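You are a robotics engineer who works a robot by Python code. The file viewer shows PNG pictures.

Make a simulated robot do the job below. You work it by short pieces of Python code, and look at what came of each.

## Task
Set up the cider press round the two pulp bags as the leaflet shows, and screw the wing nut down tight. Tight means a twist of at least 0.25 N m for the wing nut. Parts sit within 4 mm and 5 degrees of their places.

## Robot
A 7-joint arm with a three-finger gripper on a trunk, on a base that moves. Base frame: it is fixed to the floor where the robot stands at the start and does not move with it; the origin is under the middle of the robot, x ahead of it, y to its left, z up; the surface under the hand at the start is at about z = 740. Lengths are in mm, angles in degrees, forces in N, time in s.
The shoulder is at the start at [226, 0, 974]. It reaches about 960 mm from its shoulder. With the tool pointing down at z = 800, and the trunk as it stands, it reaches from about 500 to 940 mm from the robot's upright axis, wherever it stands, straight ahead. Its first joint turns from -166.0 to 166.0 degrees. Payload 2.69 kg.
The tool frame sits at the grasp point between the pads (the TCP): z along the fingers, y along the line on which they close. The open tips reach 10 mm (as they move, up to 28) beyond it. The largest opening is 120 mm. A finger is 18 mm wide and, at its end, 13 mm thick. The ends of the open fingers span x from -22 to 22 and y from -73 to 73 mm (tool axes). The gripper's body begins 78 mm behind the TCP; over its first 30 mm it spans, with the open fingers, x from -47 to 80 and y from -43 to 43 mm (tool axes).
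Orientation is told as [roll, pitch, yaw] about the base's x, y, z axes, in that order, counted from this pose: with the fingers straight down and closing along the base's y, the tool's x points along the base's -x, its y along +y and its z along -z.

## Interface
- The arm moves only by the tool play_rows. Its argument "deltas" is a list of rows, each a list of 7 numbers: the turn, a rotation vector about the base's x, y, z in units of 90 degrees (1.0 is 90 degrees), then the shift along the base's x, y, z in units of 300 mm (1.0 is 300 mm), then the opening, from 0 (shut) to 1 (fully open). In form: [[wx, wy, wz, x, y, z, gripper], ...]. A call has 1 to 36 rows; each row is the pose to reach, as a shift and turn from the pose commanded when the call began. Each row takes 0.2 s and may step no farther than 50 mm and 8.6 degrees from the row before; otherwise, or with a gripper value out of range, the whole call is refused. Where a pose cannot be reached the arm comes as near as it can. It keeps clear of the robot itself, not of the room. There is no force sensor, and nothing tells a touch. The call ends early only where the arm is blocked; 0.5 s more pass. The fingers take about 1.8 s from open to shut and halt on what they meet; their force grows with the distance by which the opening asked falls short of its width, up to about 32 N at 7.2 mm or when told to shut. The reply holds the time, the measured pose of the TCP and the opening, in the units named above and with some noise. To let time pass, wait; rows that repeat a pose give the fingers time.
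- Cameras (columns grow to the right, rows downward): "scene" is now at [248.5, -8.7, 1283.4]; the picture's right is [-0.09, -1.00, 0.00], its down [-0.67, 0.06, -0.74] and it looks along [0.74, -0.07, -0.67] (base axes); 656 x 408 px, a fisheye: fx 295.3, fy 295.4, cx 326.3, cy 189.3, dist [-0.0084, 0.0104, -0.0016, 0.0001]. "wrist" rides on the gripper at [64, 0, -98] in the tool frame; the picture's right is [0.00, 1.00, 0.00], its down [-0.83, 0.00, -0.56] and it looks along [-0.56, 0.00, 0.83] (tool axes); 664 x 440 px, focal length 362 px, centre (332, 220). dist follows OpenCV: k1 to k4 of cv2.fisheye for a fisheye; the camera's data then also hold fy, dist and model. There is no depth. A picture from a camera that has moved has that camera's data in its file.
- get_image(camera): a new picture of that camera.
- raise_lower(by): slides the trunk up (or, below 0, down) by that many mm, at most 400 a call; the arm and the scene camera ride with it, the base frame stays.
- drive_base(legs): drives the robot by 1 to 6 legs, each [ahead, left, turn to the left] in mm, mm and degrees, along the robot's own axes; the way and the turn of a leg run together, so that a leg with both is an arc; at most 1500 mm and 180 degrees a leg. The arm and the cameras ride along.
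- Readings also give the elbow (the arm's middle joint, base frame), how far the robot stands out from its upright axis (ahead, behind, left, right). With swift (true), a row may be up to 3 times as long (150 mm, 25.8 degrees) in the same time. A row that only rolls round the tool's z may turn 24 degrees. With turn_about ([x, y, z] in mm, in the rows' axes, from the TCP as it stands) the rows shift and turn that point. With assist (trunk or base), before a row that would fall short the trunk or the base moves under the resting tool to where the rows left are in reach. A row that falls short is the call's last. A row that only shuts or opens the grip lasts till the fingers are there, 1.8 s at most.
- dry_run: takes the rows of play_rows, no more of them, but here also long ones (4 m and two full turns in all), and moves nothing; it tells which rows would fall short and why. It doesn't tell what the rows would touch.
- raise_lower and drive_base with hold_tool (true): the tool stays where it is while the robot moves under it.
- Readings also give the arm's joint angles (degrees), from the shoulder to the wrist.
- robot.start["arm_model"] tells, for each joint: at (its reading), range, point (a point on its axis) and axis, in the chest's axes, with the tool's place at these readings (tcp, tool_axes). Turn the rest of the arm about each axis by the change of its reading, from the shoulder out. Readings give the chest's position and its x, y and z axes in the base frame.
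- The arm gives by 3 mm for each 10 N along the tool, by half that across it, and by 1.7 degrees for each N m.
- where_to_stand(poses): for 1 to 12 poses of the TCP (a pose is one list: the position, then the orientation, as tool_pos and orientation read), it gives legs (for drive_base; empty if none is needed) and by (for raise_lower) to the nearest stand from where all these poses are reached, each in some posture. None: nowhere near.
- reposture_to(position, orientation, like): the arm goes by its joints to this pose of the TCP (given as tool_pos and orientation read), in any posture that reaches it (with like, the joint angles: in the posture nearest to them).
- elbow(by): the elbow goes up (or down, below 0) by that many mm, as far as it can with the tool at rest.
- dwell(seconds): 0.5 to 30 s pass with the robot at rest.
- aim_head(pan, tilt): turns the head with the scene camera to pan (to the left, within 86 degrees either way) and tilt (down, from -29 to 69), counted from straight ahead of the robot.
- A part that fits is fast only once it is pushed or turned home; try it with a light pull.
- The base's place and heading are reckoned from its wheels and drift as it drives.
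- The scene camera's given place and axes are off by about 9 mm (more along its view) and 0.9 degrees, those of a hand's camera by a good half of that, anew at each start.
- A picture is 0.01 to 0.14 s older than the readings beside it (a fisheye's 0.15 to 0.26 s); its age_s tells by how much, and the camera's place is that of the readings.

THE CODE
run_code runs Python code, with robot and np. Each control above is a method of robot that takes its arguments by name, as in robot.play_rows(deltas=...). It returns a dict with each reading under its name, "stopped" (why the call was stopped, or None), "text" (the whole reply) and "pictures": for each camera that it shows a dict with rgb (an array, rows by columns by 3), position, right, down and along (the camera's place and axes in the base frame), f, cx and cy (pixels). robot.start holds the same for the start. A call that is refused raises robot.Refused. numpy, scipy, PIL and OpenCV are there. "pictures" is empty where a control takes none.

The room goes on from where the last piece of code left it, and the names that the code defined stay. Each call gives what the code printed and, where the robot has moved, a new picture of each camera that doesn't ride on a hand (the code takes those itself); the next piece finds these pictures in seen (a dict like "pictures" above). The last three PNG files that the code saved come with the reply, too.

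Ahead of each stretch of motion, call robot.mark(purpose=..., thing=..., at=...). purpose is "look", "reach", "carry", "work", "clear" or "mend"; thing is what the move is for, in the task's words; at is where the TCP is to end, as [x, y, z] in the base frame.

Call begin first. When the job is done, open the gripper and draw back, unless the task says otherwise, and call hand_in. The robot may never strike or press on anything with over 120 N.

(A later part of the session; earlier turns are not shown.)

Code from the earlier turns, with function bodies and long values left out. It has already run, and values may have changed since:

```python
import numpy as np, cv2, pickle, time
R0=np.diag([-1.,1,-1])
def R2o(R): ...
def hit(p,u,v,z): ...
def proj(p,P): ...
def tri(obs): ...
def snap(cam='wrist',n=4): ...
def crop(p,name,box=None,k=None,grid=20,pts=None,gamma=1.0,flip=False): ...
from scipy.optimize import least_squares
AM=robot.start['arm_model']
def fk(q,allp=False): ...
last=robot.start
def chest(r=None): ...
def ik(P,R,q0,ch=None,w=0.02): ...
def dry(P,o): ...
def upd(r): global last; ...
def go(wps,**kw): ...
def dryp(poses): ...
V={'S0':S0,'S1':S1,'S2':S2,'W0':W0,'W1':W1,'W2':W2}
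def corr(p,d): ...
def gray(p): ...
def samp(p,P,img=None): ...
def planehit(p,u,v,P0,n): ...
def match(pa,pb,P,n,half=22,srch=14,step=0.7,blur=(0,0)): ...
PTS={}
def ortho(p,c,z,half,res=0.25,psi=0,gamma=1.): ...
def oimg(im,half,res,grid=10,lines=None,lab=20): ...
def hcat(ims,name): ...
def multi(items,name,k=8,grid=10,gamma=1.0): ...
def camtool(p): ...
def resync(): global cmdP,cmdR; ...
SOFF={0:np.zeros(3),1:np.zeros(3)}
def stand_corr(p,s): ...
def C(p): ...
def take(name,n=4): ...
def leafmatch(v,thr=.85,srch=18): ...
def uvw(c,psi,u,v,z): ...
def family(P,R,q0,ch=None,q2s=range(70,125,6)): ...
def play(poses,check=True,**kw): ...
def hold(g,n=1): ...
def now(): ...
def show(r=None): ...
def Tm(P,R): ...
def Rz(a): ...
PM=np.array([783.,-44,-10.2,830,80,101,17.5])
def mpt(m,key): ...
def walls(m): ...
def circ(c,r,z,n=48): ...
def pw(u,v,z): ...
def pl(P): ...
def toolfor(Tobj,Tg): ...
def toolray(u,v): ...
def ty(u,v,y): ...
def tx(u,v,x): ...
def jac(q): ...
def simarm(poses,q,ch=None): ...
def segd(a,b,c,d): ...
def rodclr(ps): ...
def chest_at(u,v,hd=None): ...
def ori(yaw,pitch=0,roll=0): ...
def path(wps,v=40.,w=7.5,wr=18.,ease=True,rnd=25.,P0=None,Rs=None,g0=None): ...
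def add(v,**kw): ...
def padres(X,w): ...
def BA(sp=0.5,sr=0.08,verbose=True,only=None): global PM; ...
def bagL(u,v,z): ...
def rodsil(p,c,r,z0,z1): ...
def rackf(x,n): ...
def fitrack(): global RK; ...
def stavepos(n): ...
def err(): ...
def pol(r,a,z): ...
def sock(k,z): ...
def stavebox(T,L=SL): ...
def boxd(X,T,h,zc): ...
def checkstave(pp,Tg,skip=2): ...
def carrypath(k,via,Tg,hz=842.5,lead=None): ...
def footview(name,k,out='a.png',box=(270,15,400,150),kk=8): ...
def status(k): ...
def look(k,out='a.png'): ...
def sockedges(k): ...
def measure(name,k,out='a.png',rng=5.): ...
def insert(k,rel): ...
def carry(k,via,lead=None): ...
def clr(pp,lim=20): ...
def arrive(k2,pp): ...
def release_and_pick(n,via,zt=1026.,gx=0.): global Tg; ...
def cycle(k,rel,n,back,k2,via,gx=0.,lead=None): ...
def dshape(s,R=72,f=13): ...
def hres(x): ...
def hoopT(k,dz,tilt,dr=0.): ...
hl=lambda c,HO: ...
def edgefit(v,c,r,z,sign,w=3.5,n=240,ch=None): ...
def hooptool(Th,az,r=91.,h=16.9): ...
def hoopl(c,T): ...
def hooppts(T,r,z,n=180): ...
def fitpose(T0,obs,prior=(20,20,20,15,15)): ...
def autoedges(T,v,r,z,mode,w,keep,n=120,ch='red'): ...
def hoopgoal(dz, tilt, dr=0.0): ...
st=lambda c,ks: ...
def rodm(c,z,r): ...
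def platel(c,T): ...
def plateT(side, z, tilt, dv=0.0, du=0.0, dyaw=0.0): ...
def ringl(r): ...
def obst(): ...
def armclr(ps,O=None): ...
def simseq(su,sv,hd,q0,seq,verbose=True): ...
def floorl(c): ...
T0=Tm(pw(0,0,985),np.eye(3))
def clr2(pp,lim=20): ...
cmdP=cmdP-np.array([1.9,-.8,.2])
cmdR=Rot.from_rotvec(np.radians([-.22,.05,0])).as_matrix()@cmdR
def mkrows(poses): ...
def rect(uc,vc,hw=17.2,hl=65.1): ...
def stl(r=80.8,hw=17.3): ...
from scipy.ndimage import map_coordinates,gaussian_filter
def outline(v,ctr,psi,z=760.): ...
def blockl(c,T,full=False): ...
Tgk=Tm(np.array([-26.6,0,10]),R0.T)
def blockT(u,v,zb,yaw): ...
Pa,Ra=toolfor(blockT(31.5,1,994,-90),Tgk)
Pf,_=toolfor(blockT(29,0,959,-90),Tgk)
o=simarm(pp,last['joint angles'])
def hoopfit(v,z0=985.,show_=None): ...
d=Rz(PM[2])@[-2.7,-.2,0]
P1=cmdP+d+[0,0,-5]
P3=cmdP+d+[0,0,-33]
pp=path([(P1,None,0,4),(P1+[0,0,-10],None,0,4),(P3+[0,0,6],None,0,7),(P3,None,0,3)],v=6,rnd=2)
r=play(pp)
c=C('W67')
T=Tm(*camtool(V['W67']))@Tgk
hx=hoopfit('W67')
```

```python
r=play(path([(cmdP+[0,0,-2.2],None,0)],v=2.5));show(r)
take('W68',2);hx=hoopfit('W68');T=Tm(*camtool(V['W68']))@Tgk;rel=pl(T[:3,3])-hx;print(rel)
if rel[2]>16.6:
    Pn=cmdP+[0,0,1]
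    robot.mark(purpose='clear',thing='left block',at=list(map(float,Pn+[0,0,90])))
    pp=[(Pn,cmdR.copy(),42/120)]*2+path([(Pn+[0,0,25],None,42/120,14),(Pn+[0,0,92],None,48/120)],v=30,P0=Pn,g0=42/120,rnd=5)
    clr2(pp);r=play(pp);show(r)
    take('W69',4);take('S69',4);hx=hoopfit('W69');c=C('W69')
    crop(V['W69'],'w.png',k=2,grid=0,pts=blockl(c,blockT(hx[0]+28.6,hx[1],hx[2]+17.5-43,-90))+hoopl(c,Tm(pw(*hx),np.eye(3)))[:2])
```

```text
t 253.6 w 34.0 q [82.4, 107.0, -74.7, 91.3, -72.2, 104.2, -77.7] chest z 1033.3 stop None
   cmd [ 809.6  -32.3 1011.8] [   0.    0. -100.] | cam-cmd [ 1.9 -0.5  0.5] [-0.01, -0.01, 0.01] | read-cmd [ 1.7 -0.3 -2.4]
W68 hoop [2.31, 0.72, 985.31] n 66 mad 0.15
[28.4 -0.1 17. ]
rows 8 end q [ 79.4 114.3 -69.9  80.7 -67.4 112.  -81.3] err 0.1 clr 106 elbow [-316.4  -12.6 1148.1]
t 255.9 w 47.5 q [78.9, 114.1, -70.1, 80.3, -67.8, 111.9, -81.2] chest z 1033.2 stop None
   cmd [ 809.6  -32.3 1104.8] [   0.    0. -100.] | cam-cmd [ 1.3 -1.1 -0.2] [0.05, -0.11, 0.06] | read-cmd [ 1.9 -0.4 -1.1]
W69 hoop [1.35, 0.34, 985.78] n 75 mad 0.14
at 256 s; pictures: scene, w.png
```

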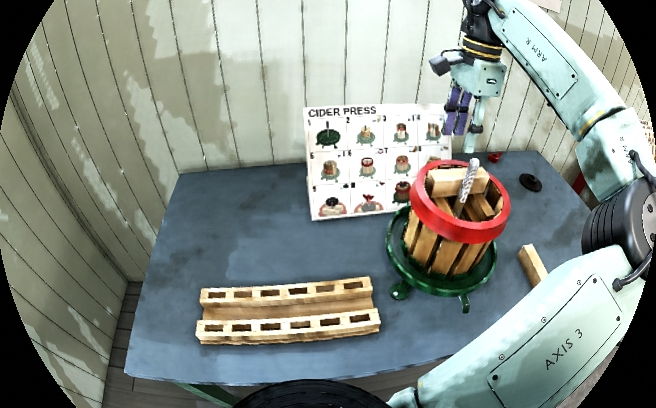

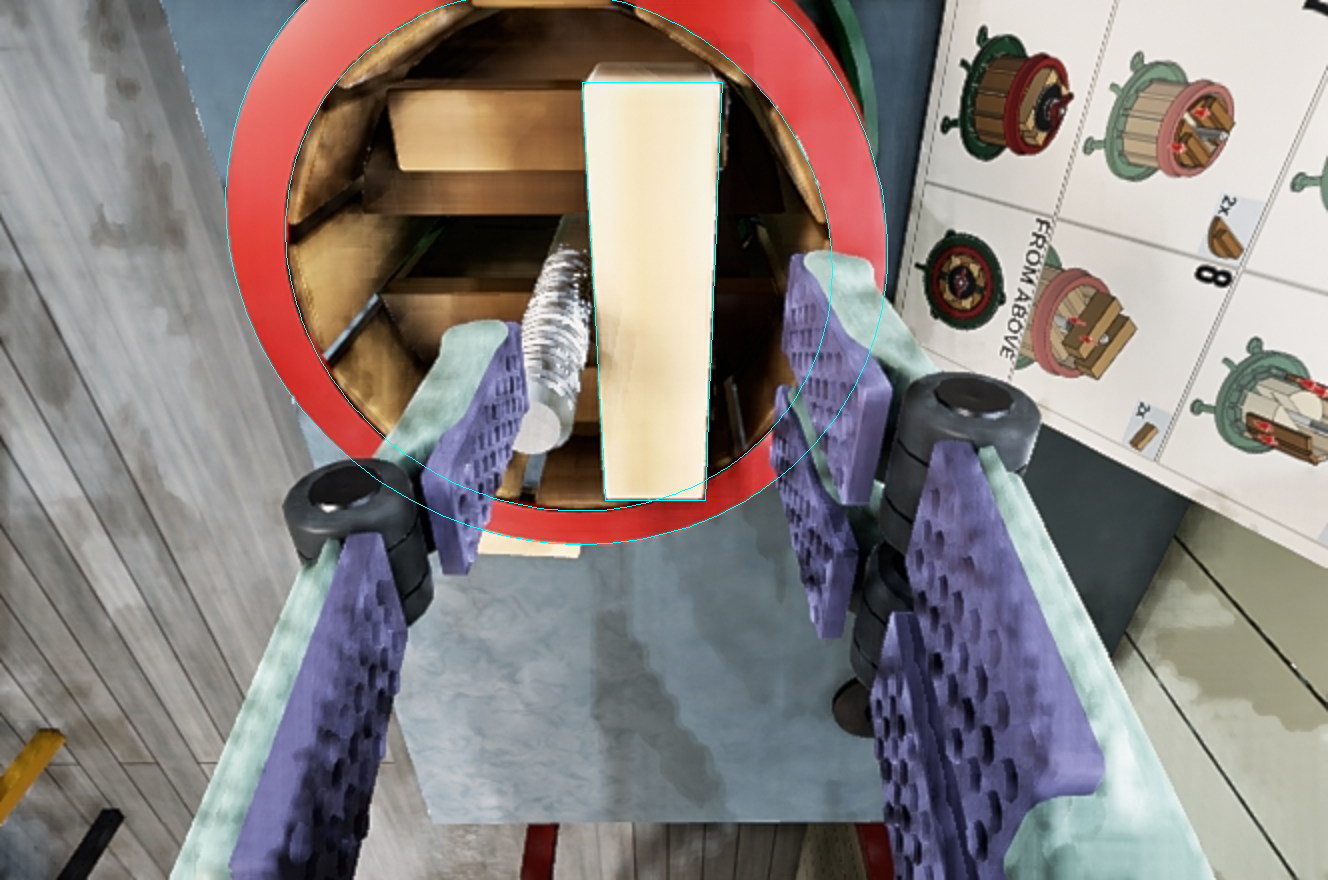

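```python
bq={k:pl(PTS[k]) for k in('bNL','bNR','bFL','bFR')};bc=np.mean(list(bq.values()),0);d=(bq['bFL']+bq['bFR']-bq['bNL']-bq['bNR']);bang=np.degrees(np.arctan2(d[1],d[0]));print(bc,bang)
byaw=bang-180;bg=bc+26*np.array([np.cos(np.radians(bang)),np.sin(np.radians(bang)),0])
robot.mark(purpose='reach',thing='right block',at=list(map(float,pw(bg[0],bg[1],795))))
pp=path([(pw(-5,-90,1105),ori(-115),55/120),(pw(-55,-235,1010),ori(-155),62/120),(pw(bg[0],bg[1]+3,900),ori(byaw+3),62/120),(pw(bg[0],bg[1],850),ori(byaw),62/120,28)],v=42,w=8.2,wr=8.2,rnd=40)
clr2(pp);r=play(pp);show(r)
take('W70',4)
c=C('W70')
im1=oimg(ortho(c,pw(bc[0],bc[1],0),785,(85,50),.16,PM[2]+byaw,1.3),(85,50),.16,lines=[rect(0,0,65.1,17.2)]);im1.save('b.png')
```

```text
[ -97.1 -271.2  784.8] -3.8353104158881774
rows 15 end q [ 87.3  95.7 -91.5  53.  -84.5  92.2 -32. ] err 0.1 clr 116 elbow [-342.3  -34.1 1068.1]
t 259.3 w 62.6 q [86.8, 95.0, -90.6, 52.3, -86.1, 92.7, -31.8] chest z 1031.8 stop None
   cmd [ 659.1 -310.8  850. ] [  0.    0.  166.2] | cam-cmd [-0.3 -0.8 -1.6] [-0.21, 0.44, 0.08] | read-cmd [-0.1 -0.2 -2.9]
at 259 s; pictures: scene, b.png
```

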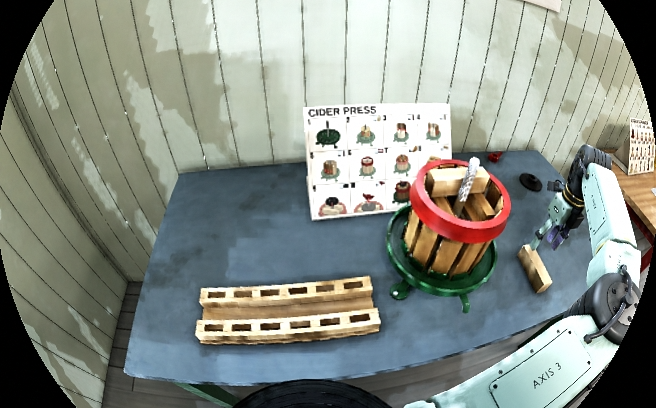

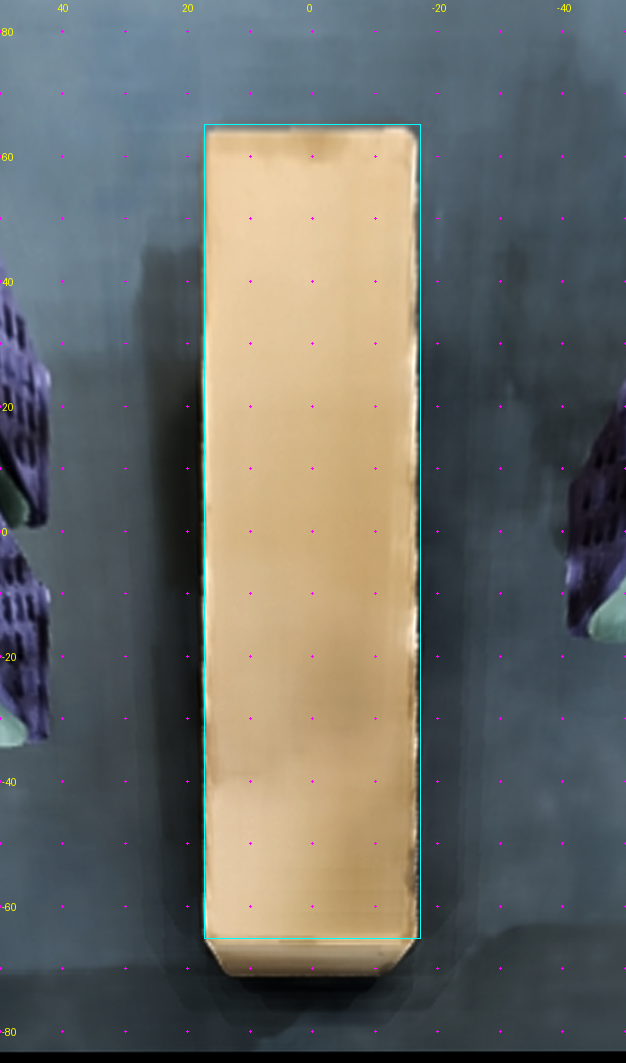

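```python
Pc,Rc=camtool(V['W70'])
bctr=pw(bc[0],bc[1],0)+Rz(PM[2]+byaw)@[-.7,.4,0]
goal=cmdP+(bctr+Rz(PM[2]+byaw)@[-26,0,0]+[0,0,797]-Pc);print(goal-cmdP)
robot.mark(purpose='reach',thing='right block',at=list(map(float,goal)))
pp=path([(goal,ori(byaw),50/120)],v=16);clr2(pp)
r=play(pp+[(goal,ori(byaw),0)]);show(r)
take('W71',4)
Tgb=Tm(np.array([-26.6,0,12]),R0.T)
print(np.round((np.linalg.inv(Tm(*camtool(V['W71'])))@Tm(bctr+[0,0,785],np.eye(3)))[:3,3],1))
crop(V['W71'],'w.png',k=2,grid=0,pts=blockl(C('W71'),Tm(*camtool(V['W71']))@Tgb))
```

```text
[  0.9   0.3 -51.4]
rows 5 end q [ 87.   91.3 -92.2  52.8 -87.7  89.  -31.9] err 0.0 clr 95 elbow [-341.9  -33.7 1038.6]
t 261.2 w 34.3 q [86.8, 91.2, -92.5, 52.8, -87.8, 88.9, -31.5] chest z 1031.8 stop None
   cmd [ 660.  -310.5  798.6] [  0.    0.  166.2] | cam-cmd [ 1.   0.  -0.6] [-0.02, 0.24, 0.03] | read-cmd [ 2.2 -1.  -3.6]
[-27.    1.1  13.1]
at 261 s; pictures: scene, w.png
```

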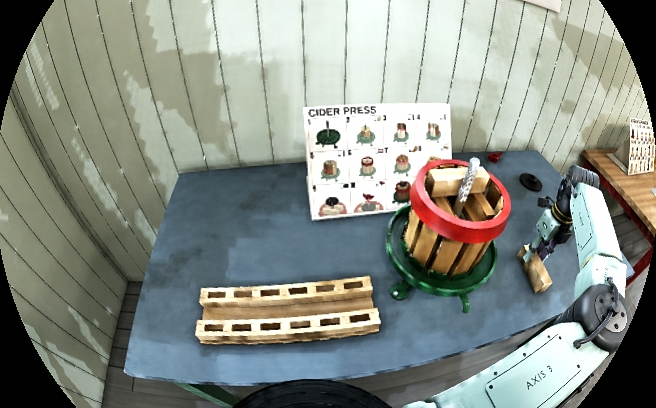

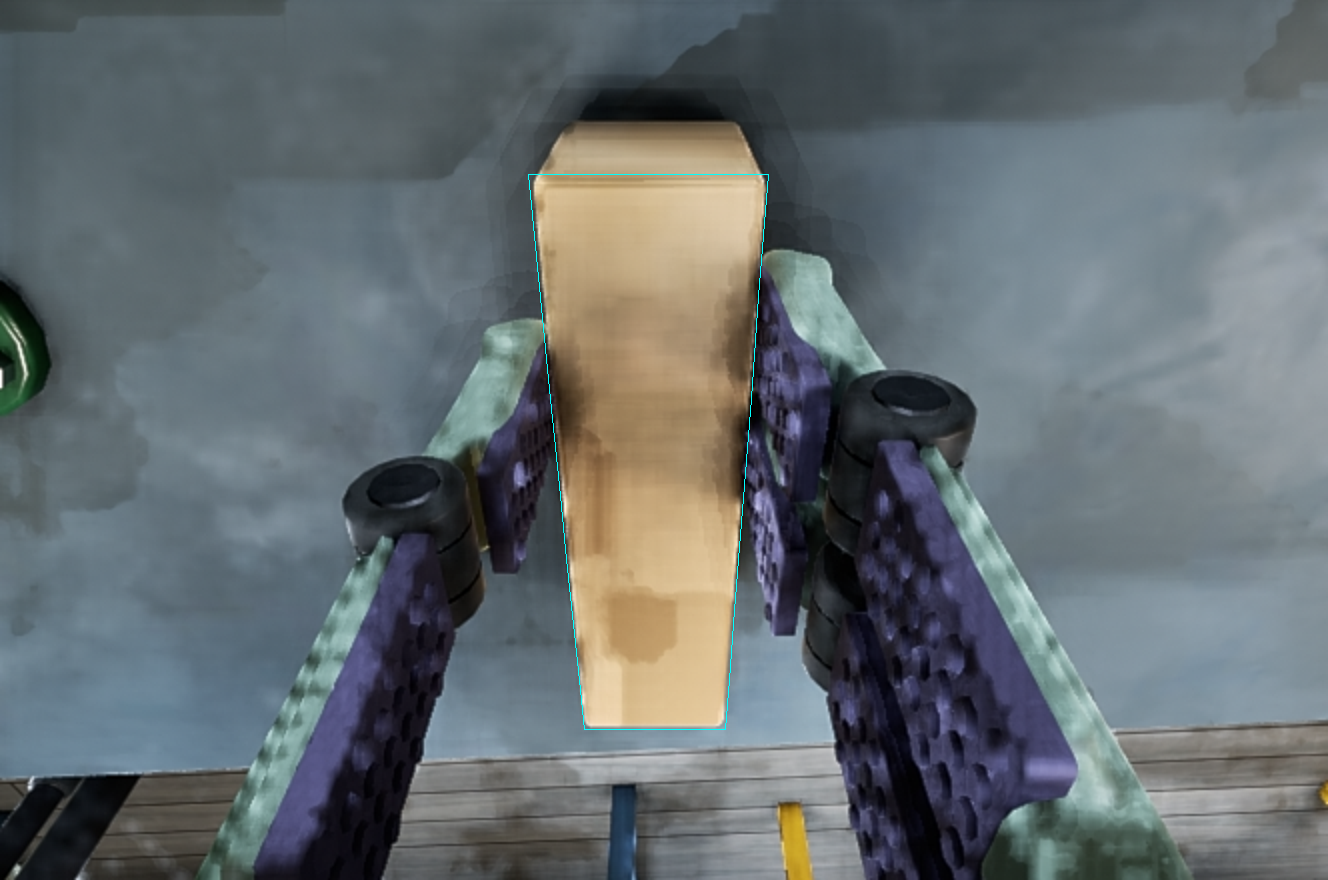

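```python
Tgb=Tm(np.array([-27.0,0,12.7]),R0.T)
Pa,Ra=toolfor(blockT(-32.5,0,995,-270),Tgb);print(pl(Pa),R2o(Ra))
Pf,_=toolfor(blockT(-28.6,0,959,-270),Tgb)
robot.mark(purpose='carry',thing='right block',at=list(map(float,Pf)))
pp=path([(cmdP+[0,0,35],None,0,22),(pw(-70,-268,930),ori(-203),0),(pw(-62,-220,1060),ori(-243),0),(pw(-44,-105,1062),Ra,0),(Pa,Ra,0,20)],v=40,w=8.2,wr=8.2,rnd=35)
clr2(pp);r=play(pp);show(r)
take('W72',4)
c=C('W72');T=Tm(*camtool(V['W72']))@Tgb;hx=hoopfit('W72');print(pl(T[:3,3])-hx,R2o(camtool(V['W72'])[1]))
crop(V['W72'],'w.png',k=2,grid=0,pts=blockl(c,T)+blockl(c,blockT(hx[0]+28.5,hx[1],hx[2]+17-43,-90))+hoopl(c,Tm(pw(*hx),np.eye(3)))[:2]+[proj(c,circ(pw(hx[0],hx[1],0)[:2],7.3,hx[2]+73,60))])
```

```text
[ -32.5  -27.  1050.7] [ 0.  0. 80.]
rows 18 end q [ 93.8 116.3 -77.2  89.6 -63.2 101.6  90.1] err 0.1 clr 99 elbow [-341.7  -33.5 1044.1]
t 265.1 w 34.3 q [92.7, 112.8, -74.4, 89.8, -66.4, 104.5, 91.8] chest z 1031.5 stop None
   cmd [ 739.8  -75.2 1050.7] [ 0.  0. 80.] | cam-cmd [ 1.5 -0.5 -1.8] [0.14, 0.13, 0.14] | read-cmd [ 2.4  0.1 -2.6]
W72 hoop [0.83, -0.21, 984.88] n 70 mad 0.21
[-31.9   0.   51.4] [ 0.1 -0.1 80.2]
at 265 s; pictures: scene, w.png
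```

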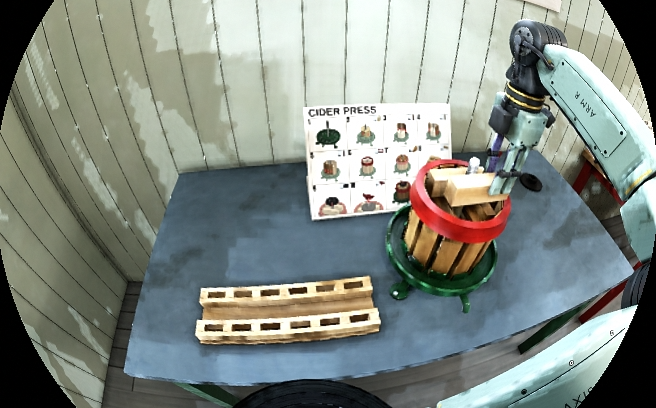

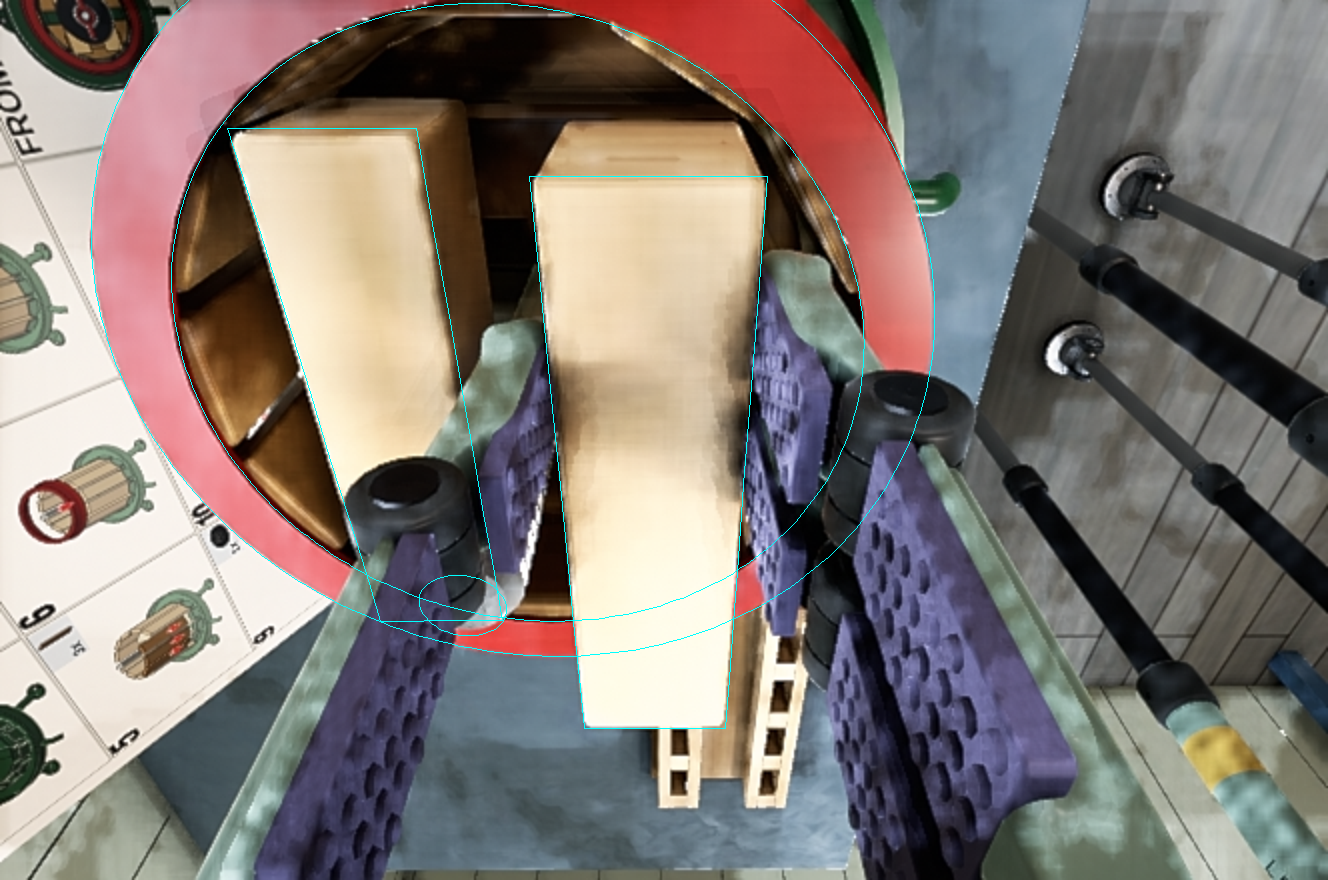

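```python
d=Rz(PM[2])@[3.2,0,0]
P1=cmdP+d+[0,0,-5];P3=cmdP+d+[0,0,-35.3]
robot.mark(purpose='carry',thing='right block',at=list(map(float,P3)))
pp=path([(P1,None,0,4),(P1+[0,0,-10],None,0,4),(P3+[0,0,6],None,0,7),(P3,None,0,3)],v=6,rnd=2)
clr2(pp);r=play(pp);show(r)
take('W73',4)
c=C('W73');T=Tm(*camtool(V['W73']))@Tgb;hx=hoopfit('W73');print(pl(T[:3,3])-hx)
crop(V['W73'],'w.png',k=2,grid=0,pts=blockl(c,T)+hoopl(c,Tm(pw(*hx),np.eye(3)))[:2]+[proj(c,circ(pw(hx[0],hx[1],0)[:2],7.3,hx[2]+73,60))])
```

```text
rows 10 end q [ 93.3 110.4 -76.4  92.8 -68.5 101.7  92.7] err 0.1 clr 126 elbow [-380.4  -11.  1165. ]
t 267.3 w 34.3 q [92.8, 109.5, -76.1, 92.5, -69.2, 102.3, 92.9] chest z 1034.1 stop None
   cmd [ 742.9  -75.8 1015.4] [ 0.  0. 80.] | cam-cmd [ 0.6 -2.2 -0.6] [0.19, 0.09, 0.32] | read-cmd [ 1.3 -2.  -0.1]
W73 hoop [-0.37, -0.6, 984.26] n 79 mad 0.16
[-28.1  -1.4  17.9]
at 267 s; pictures: scene, w.png
```

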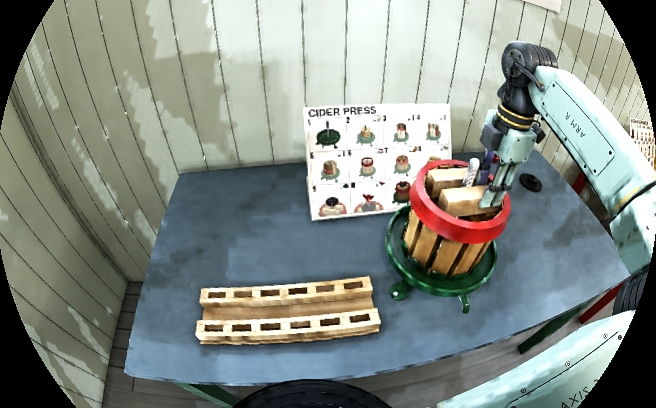

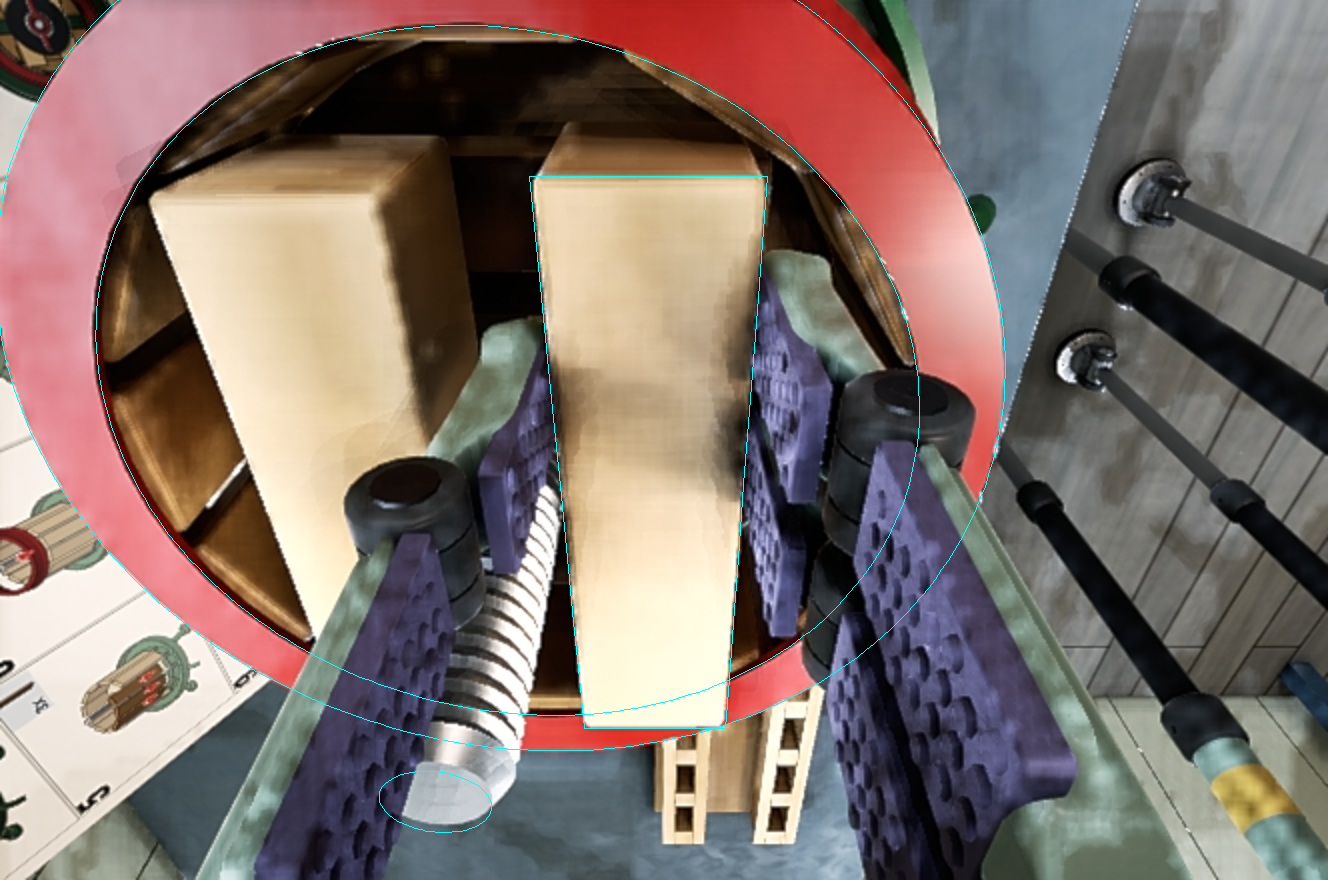

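```python
Pn=cmdP+[0,0,1.5]
robot.mark(purpose='clear',thing='right block',at=list(map(float,Pn+[0,0,95])))
pp=[(Pn,cmdR.copy(),40/120)]*2+path([(Pn+[0,0,25],None,40/120,14),(Pn+[0,0,95],None,50/120)],v=30,P0=Pn,g0=40/120,rnd=5)
clr2(pp);r=play(pp);show(r)
take('W74',4);take('S74',4);hx=hoopfit('W74');c=C('W74')
crop(V['W74'],'w.png',k=2,grid=20,pts=blockl(c,blockT(hx[0]+29,hx[1],hx[2]+17-43,-90))+blockl(c,blockT(hx[0]-29,hx[1],hx[2]+17-43,-90))+hoopl(c,Tm(pw(*hx),np.eye(3)))[:2])
take('W71b',1)
multi([(V['W70'],(0,0,664,440),None,1),(V['W63'],(0,0,664,440),None,1)],'a.png',grid=40)
print(r['text'])
```

```text
rows 8 end q [ 90.  116.9 -71.1  81.8 -64.3 110.5  89.6] err 0.1 clr 127 elbow [-379.7  -13.7 1163.4]
t 269.6 w 53.2 q [87.9, 112.2, -66.4, 81.4, -69.2, 115.0, 91.5] chest z 1033.8 stop None
   cmd [ 742.9  -75.8 1111.9] [ 0.  0. 80.] | cam-cmd [ 0.6 -1.  -0.2] [0.26, -0.05, 0.24] | read-cmd [ 1.5 -0.3 -2.6]
W74 hoop [0.77, 0.09, 986.18] n 67 mad 0.23
clock: 269.6
tool_pos: [744.4, -76.1, 1109.3]
orientation: [0.1, -0.3, 79.9]
width: 53.2
joint angles: [87.9, 112.2, -66.4, 81.4, -69.2, 115.0, 91.5]
elbow: [433.2, 1.9, 1182.3]
joints allow a turn about the tool's z of: [0.0, -260.0]
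trunk travel left (down, up): [-610.0, 4.0]
robot x, y, heading: [227.6, 375.9, -11.9]
stands out: [640.0, 306.0, 306.0, 430.0]
chest position: [354.4, 351.6, 1033.8]
chest axes: [[0.9802, -0.198, 0.0], [0.198, 0.9802, 0.0], [0.0, 0.0, 1.0]]
head pan, tilt: [-5.4, 42.2]
at 270 s; pictures: scene, w.png, a.png
```

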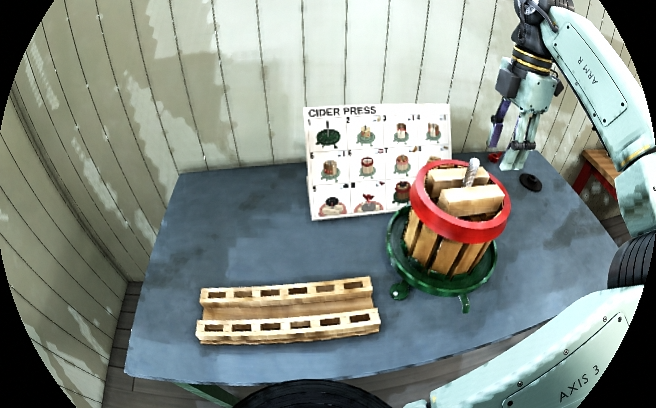

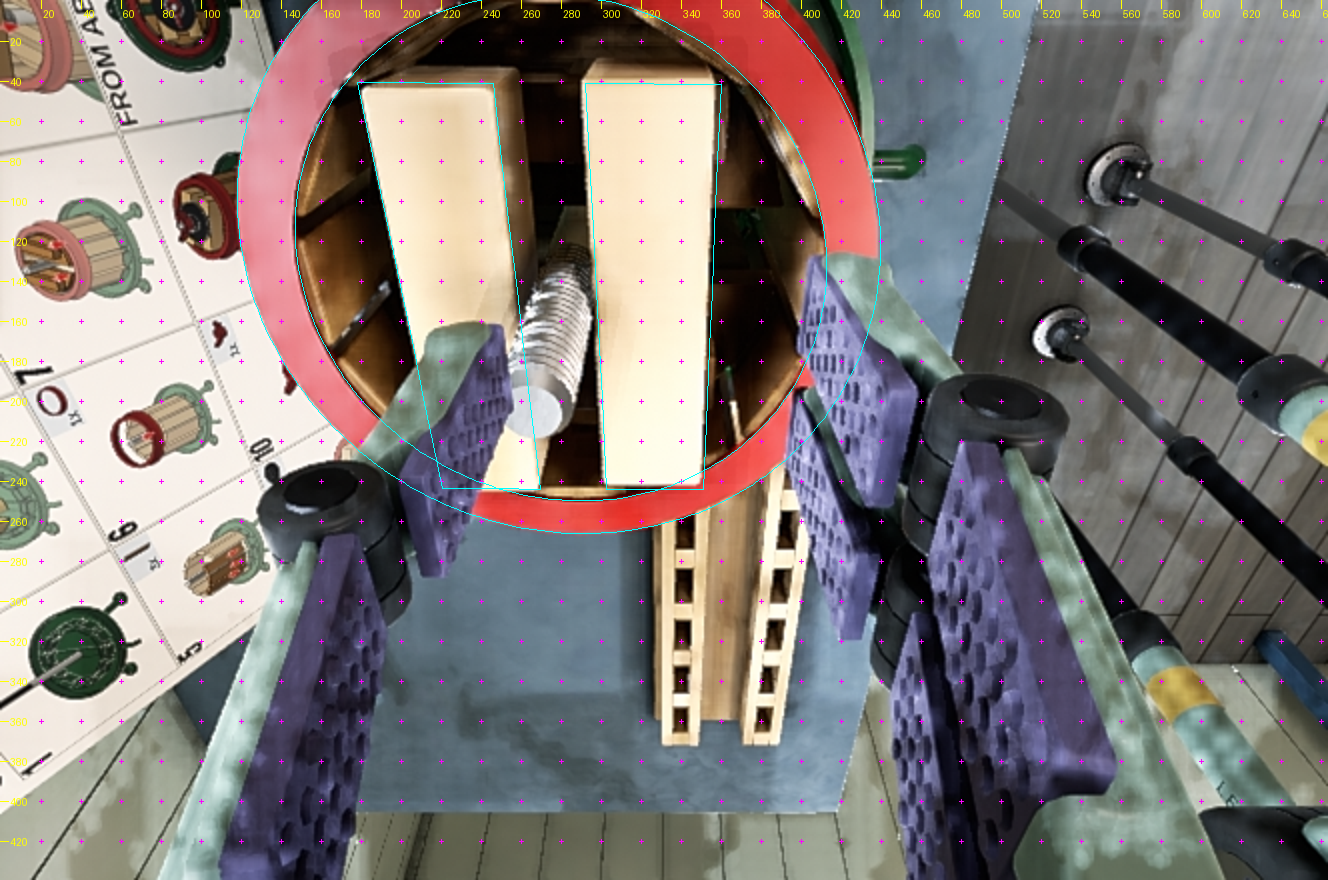

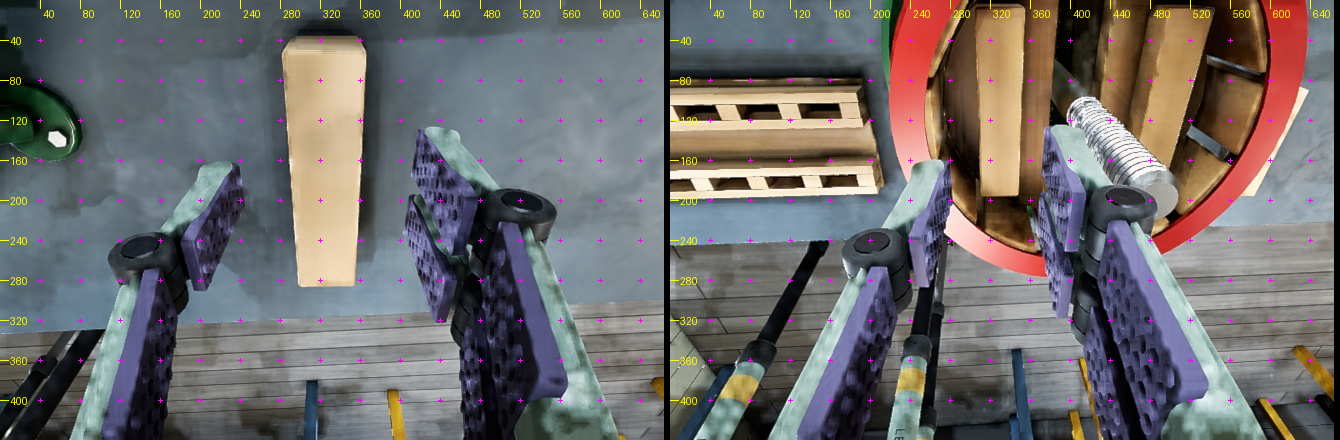

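```python
rb=np.array([227.6,375.9,0]);Rr=Rz(-11.4)
def rob(P): return np.round(Rr.T@(P-rb)).tolist()
for n,a,b in(('FL collar',(571,316),(88,352)),('FR collar',(640,197),(245,348)),('FL band',(592,342),(64,392)),('FR band',(662,218),(240,385))):
    P,e=tri([(C('W74'),*a),(C('W63'),*b)]);print(n,rob(P),e)
print('feet',rob(hit(C('W74'),558,86,15)),rob(hit(C('W74'),530,166,15)))
# table front edge
for v,pts in(('W74',[(516,2),(497,95),(478,170),(419,404)]),('W63',[(2,245),(170,240),(560,226),(660,222)]),('W70',[(2,332),(300,318),(660,300)])):
    print(v,[np.round(pl(hit(C(v),*q,740))[:2]).tolist() for q in pts])
nut=pw(399,-436,775);print(robot.where_to_stand(poses=[[*map(float,nut),0,0,-10.],[*map(float,pw(250,-527,785)),0,0,-10.],[*map(float,pw(0,0,1100)),0,0,-10.]])['text'])
crop(V['W74'],'a.png',(480,0,664,440),k=3,grid=20,gamma=.6)
```

```text
FL collar [76.0, 168.0, 692.0] [0.8, 0.8]
FR collar [103.0, -135.0, 717.0] [1.3, 1.3]
FL band [67.0, 174.0, 760.0] [5.9, 5.9]
FR band [139.0, -146.0, 807.0] [6.1, 6.1]
feet [-136.0, -138.0, 15.0] [-141.0, 141.0, 15.0]
W74 [[-236.0, -70.0], [-241.0, 31.0], [-241.0, 136.0], [-242.0, 746.0]]
W63 [[-239.0, 478.0], [-241.0, 256.0], [-241.0, -309.0], [-240.0, -465.0]]
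W70 [[-239.0, 14.0], [-240.0, -240.0], [-241.0, -531.0]]
legs: [[225.0, -600.0, 0.0]]
by: 0.0
at 270 s; pictures: scene, a.png
```

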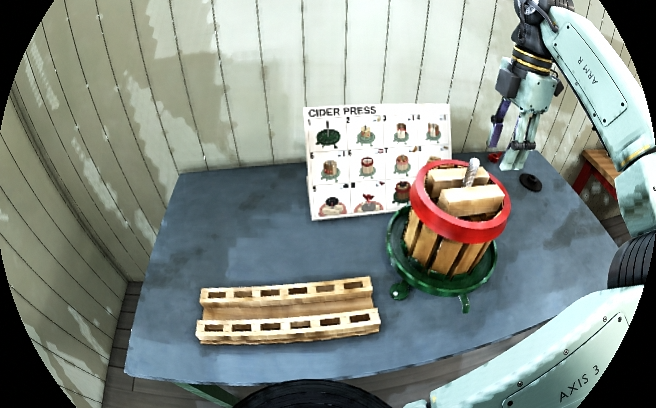

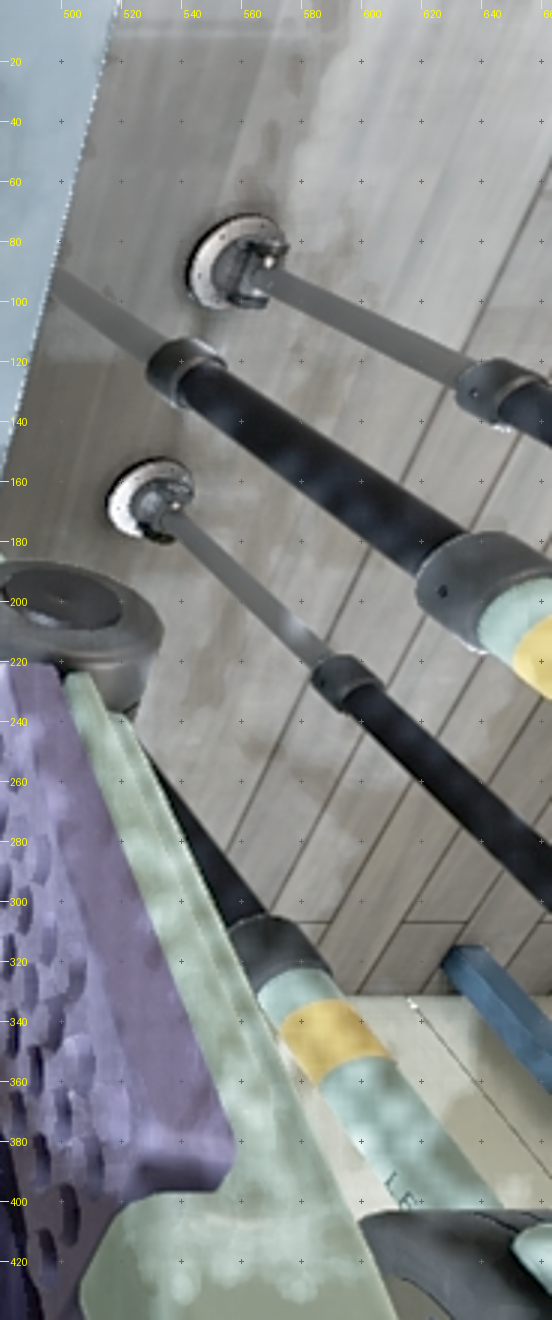

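```python
nutP=pw(399,-436,765);items=[]
for v in('W51','W50','W56','W57'):
    u,w=proj(C(v),nutP[None])[0];print(v,u,w);items.append((V[v],(max(0,u-42),w-35,max(0,u-42)+84,w+35),None,5))
multi(items[:2],'a.png',gamma=.7);multi(items[2:],'b.png',gamma=.7)
u,w=proj(C('W57'),PTS['wash'][None])[0];print(u,w)
multi([(V['W57'],(0,180,80,260),None,8)],'c.png',gamma=.45)
```

```text
W51 -0.7897826952540186 248.725081780327
W50 87.35997306768533 354.1377732309662
W56 36.066128758217985 387.854559954513
W57 107.92844605692679 297.8848764206904
12.02655607798448 228.4937383197194
at 270 s; pictures: a.png, b.png, c.png
```

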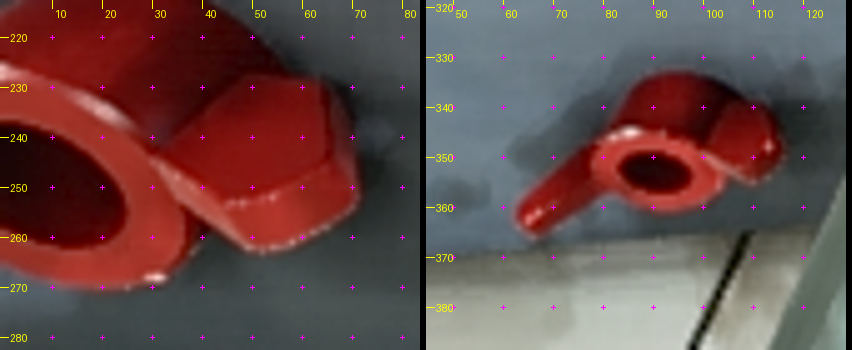

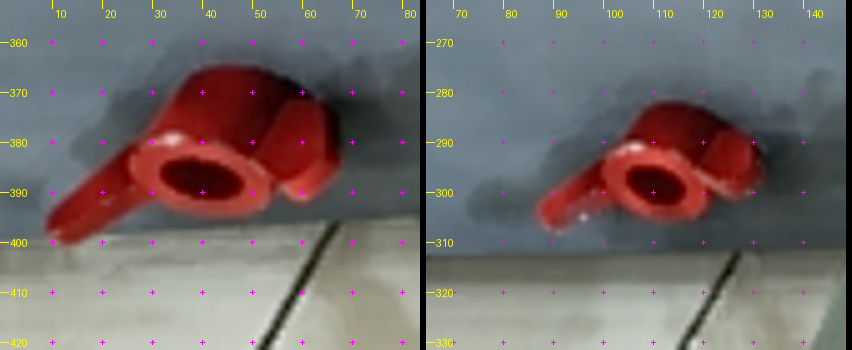

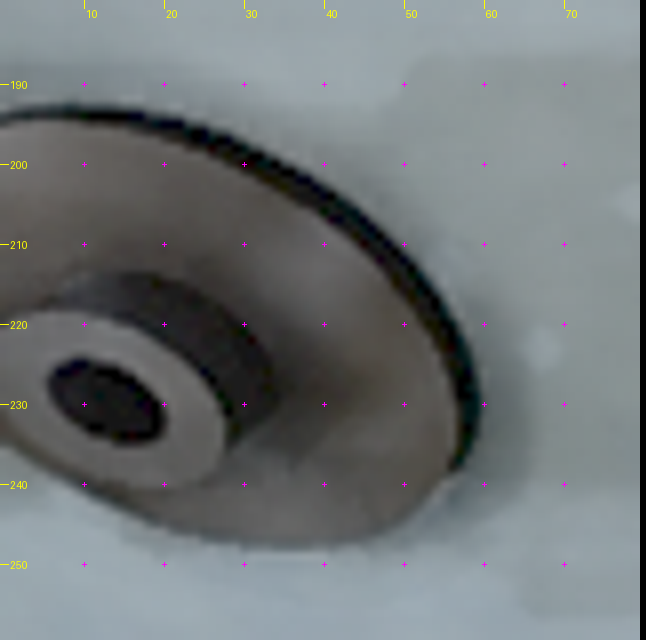

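```python
P,e=tri([(C('W51'),4,249.3),(C('W50'),90.2,353),(C('W56'),39.7,387.4),(C('W57'),110.3,298.5)]);print('hub',pl(P),e);nutC=P
P,e=tri([(C('W51'),58,255),(C('W50'),110.5,352.5),(C('W56'),61.5,388.5),(C('W57'),127.5,298.5)]);print('wing near',pl(P),e);w1=P
P,e=tri([(C('W50'),65.5,362.5),(C('W56'),12,397),(C('W57'),90,304.5)]);print('wing far',pl(P),e);w2=P
d=pl(w1)-pl(w2);print(np.degrees(np.arctan2(d[1],d[0])),np.linalg.norm(d))
z=nutC[2]
ims=[oimg(ortho(C(v),nutC,z,(50,50),.2,PM[2],.7),(50,50),.2,lines=[ringl(10),ringl(18)]) for v in('W51','W56')]
ims.append(oimg(ortho(C('W57'),PTS['wash'],768,(50,50),.2,PM[2],.45),(50,50),.2,lines=[ringl(10),ringl(20)]))
hcat(ims,'a.png')
print(AM if 'AM' in globals() else robot.start['arm_model'])
```

```text
hub [ 400.7 -433.5  763.4] [1.1, 1.1, 0.5, 1.1]
wing near [ 393.  -397.3  771.2] [1.2, 1.3, 0.8, 0.9]
wing far [ 409.1 -468.5  769.8] [0.8, 0.4, 0.7]
102.72947269164014 72.97384657067842
{'at': [90.17, 101.02, -50.59, 122.19, -56.93, 115.16, -136.45], 'range': [[-164.0, 164.0], [-66.0, 124.0], [-147.0, 147.0], [2.0, 147.0], [-164.0, 164.0], [-115.0, 115.0], [-172.0, 172.0]], 'point': [[100.0, 0.0, 100.0], [100.0, 0.0, 0.0], [99.7, -106.0, 20.7], [126.2, -349.2, 90.8], [216.2, -304.4, 157.3], [376.7, -151.7, 261.4], [376.7, -151.7, 191.4]], 'axis': [[0.0, 0.0, -1.0], [-1.0, 0.003, 0.0], [-0.0029, -0.9815, 0.1912], [-0.6345, 0.1496, 0.7583], [0.6557, 0.6237, 0.4256], [-0.6892, 0.7246, -0.0001], [0.0003, 0.0002, -1.0]], 'slides': [False, False, False, False, False, False, False], 'tcp': [376.8, -151.7, 26.0], 'tool_axes': [[-1.0, -0.0003, -0.0003], [-0.0003, 1.0, 0.0002], [0.0003, 0.0002, -1.0]]}
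at 270 s; pictures: a.png
```

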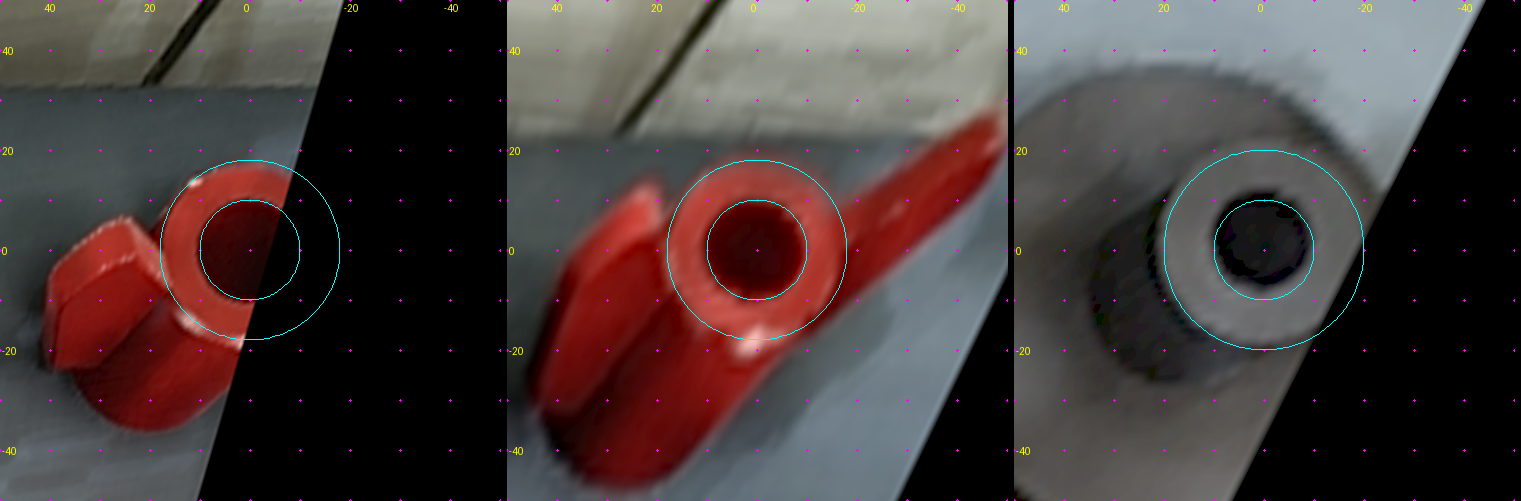

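```python
O=obst();print(pl(np.array(last['chest position'])+Rz(-11.4)@[100,0,0]))
for wy in(-180,-135,-90):
  seq=[('pickW',[(pw(200,-590,960),ori((wy-270)/2),0),(pw(250,-527,850),ori(wy),0),(pw(250,-527,782),None,0)]),
   ('placeW',[(pw(235,-500,950),None,0),(pw(80,-200,1115),None,0),(pw(0,0,1110),None,0),(pw(0,0,1042),None,0)]),
   ('pickN',[(pw(0,0,1110),None,0),(pw(150,-200,1100),ori((wy-77)/2),0),(pw(385,-425,880),ori(-77),0),(pw(400.7,-433.5,840),None,0),(pw(400.7,-433.5,772),None,0)]),
   ('placeN',[(pw(380,-420,900),None,0),(pw(130,-200,1100),ori(0),0),(pw(0,0,1105),ori(70),0),(pw(0,0,1085),None,0)])]
  for su,sv in((-303,-390),):
    print(su,sv,wy);simseq(su,sv,-11.4,last['joint angles'],seq)
```

```text
[-386.   324.2 1033.8]
-303 -390 -180
   pickW q [56.0, 87.0, -89.0, 87.0, -93.0, 91.0, 30.0] err 0.0 clr 316 elbow [-261.0, -719.0, 1177.0]
   placeW q [-1.0, 120.0, -81.0, 92.0, -60.0, 97.0, 96.0] err 0.0 clr 146 elbow [7.0, -356.0, 1216.0]
   pickN q [20.0, 85.0, -83.0, 37.0, -99.0, 91.0, -88.0] err 0.1 clr 163 elbow [3.0, -354.0, 1223.0]
   placeN q [-7.0, 109.0, -66.0, 87.0, -70.0, 114.0, -149.0] err 0.0 clr 167 elbow [27.0, -326.0, 1166.0]
-303 -390 -135
   pickW q [56.0, 85.0, -87.0, 87.0, -95.0, 92.0, -15.0] err 0.0 clr 316 elbow [-262.0, -719.0, 1178.0]
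   placeW q [-1.0, 120.0, -81.0, 92.0, -60.0, 97.0, 51.0] err 0.0 clr 146 elbow [8.0, -356.0, 1216.0]
   pickN q [20.0, 86.0, -86.0, 37.0, -95.0, 90.0, -88.0] err 0.0 clr 163 elbow [3.0, -354.0, 1223.0]
   placeN q [-7.0, 109.0, -66.0, 87.0, -70.0, 114.0, -149.0] err 0.0 clr 167 elbow [27.0, -326.0, 1166.0]
-303 -390 -90
   pickW q [56.0, 84.0, -86.0, 87.0, -96.0, 94.0, -61.0] err 0.0 clr 316 elbow [-263.0, -719.0, 1178.0]
   placeW q [-2.0, 118.0, -80.0, 92.0, -61.0, 98.0, 7.0] err 0.0 clr 145 elbow [11.0, -355.0, 1209.0]
   pickN q [20.0, 88.0, -89.0, 37.0, -92.0, 89.0, -88.0] err 0.0 clr 163 elbow [7.0, -353.0, 1216.0]
   placeN q [-7.0, 109.0, -66.0, 87.0, -70.0, 113.0, -149.0] err 0.0 clr 167 elbow [27.0, -326.0, 1166.0]
at 270 s; pictures: none, as the robot has not moved
```

```python
res_=now();resP=res_[0]-cmdP;resR=res_[1]@cmdR.T;print(resP)
robot.mark(purpose='reach',thing='washer',at=list(map(float,pw(250,-527,782))))
t0=last['clock']
r=upd(robot.drive_base(legs=[[101,-712,0]]));print(r['text'],r['stopped'])
CUR=5;SOFF[5]=np.zeros(3);resync()
take('S75',4);take('W75',4)
leafmatch('S75');leafmatch('W75')
crop(V['W75'],'w.png',k=2,grid=20,pts=[proj(C('W75'),PTS['wash'][None]),proj(C('W75'),nutC[None])]+hoopl(C('W75'),T0))
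crop(V['S75'],'s.png',k=2,grid=0,pts=hoopl(C('S75'),T0))
```

```text
[ 0.6 -1.  -0.2]
clock: 275.6
tool_pos: [708.8, -780.7, 1109.9]
orientation: [0.0, -0.3, 80.5]
width: 49.7
joint angles: [87.8, 112.1, -66.5, 81.4, -69.2, 114.9, 91.6]
elbow: [392.9, -706.8, 1183.1]
trunk travel left (down, up): [-610.0, 3.0]
robot x, y, heading: [189.3, -330.9, -11.1]
stands out: [638.0, 306.0, 306.0, 430.0]
chest position: [314.7, -355.0, 1033.1]
chest axes: [[0.9814, -0.1918, -0.0001], [0.1918, 0.9814, -0.0003], [0.0001, 0.0003, 1.0]]
head pan, tilt: [-5.4, 42.2] None
S75 18 leaflet matches
W75 2 leaflet matches
at 276 s; pictures: scene, w.png, s.png
```

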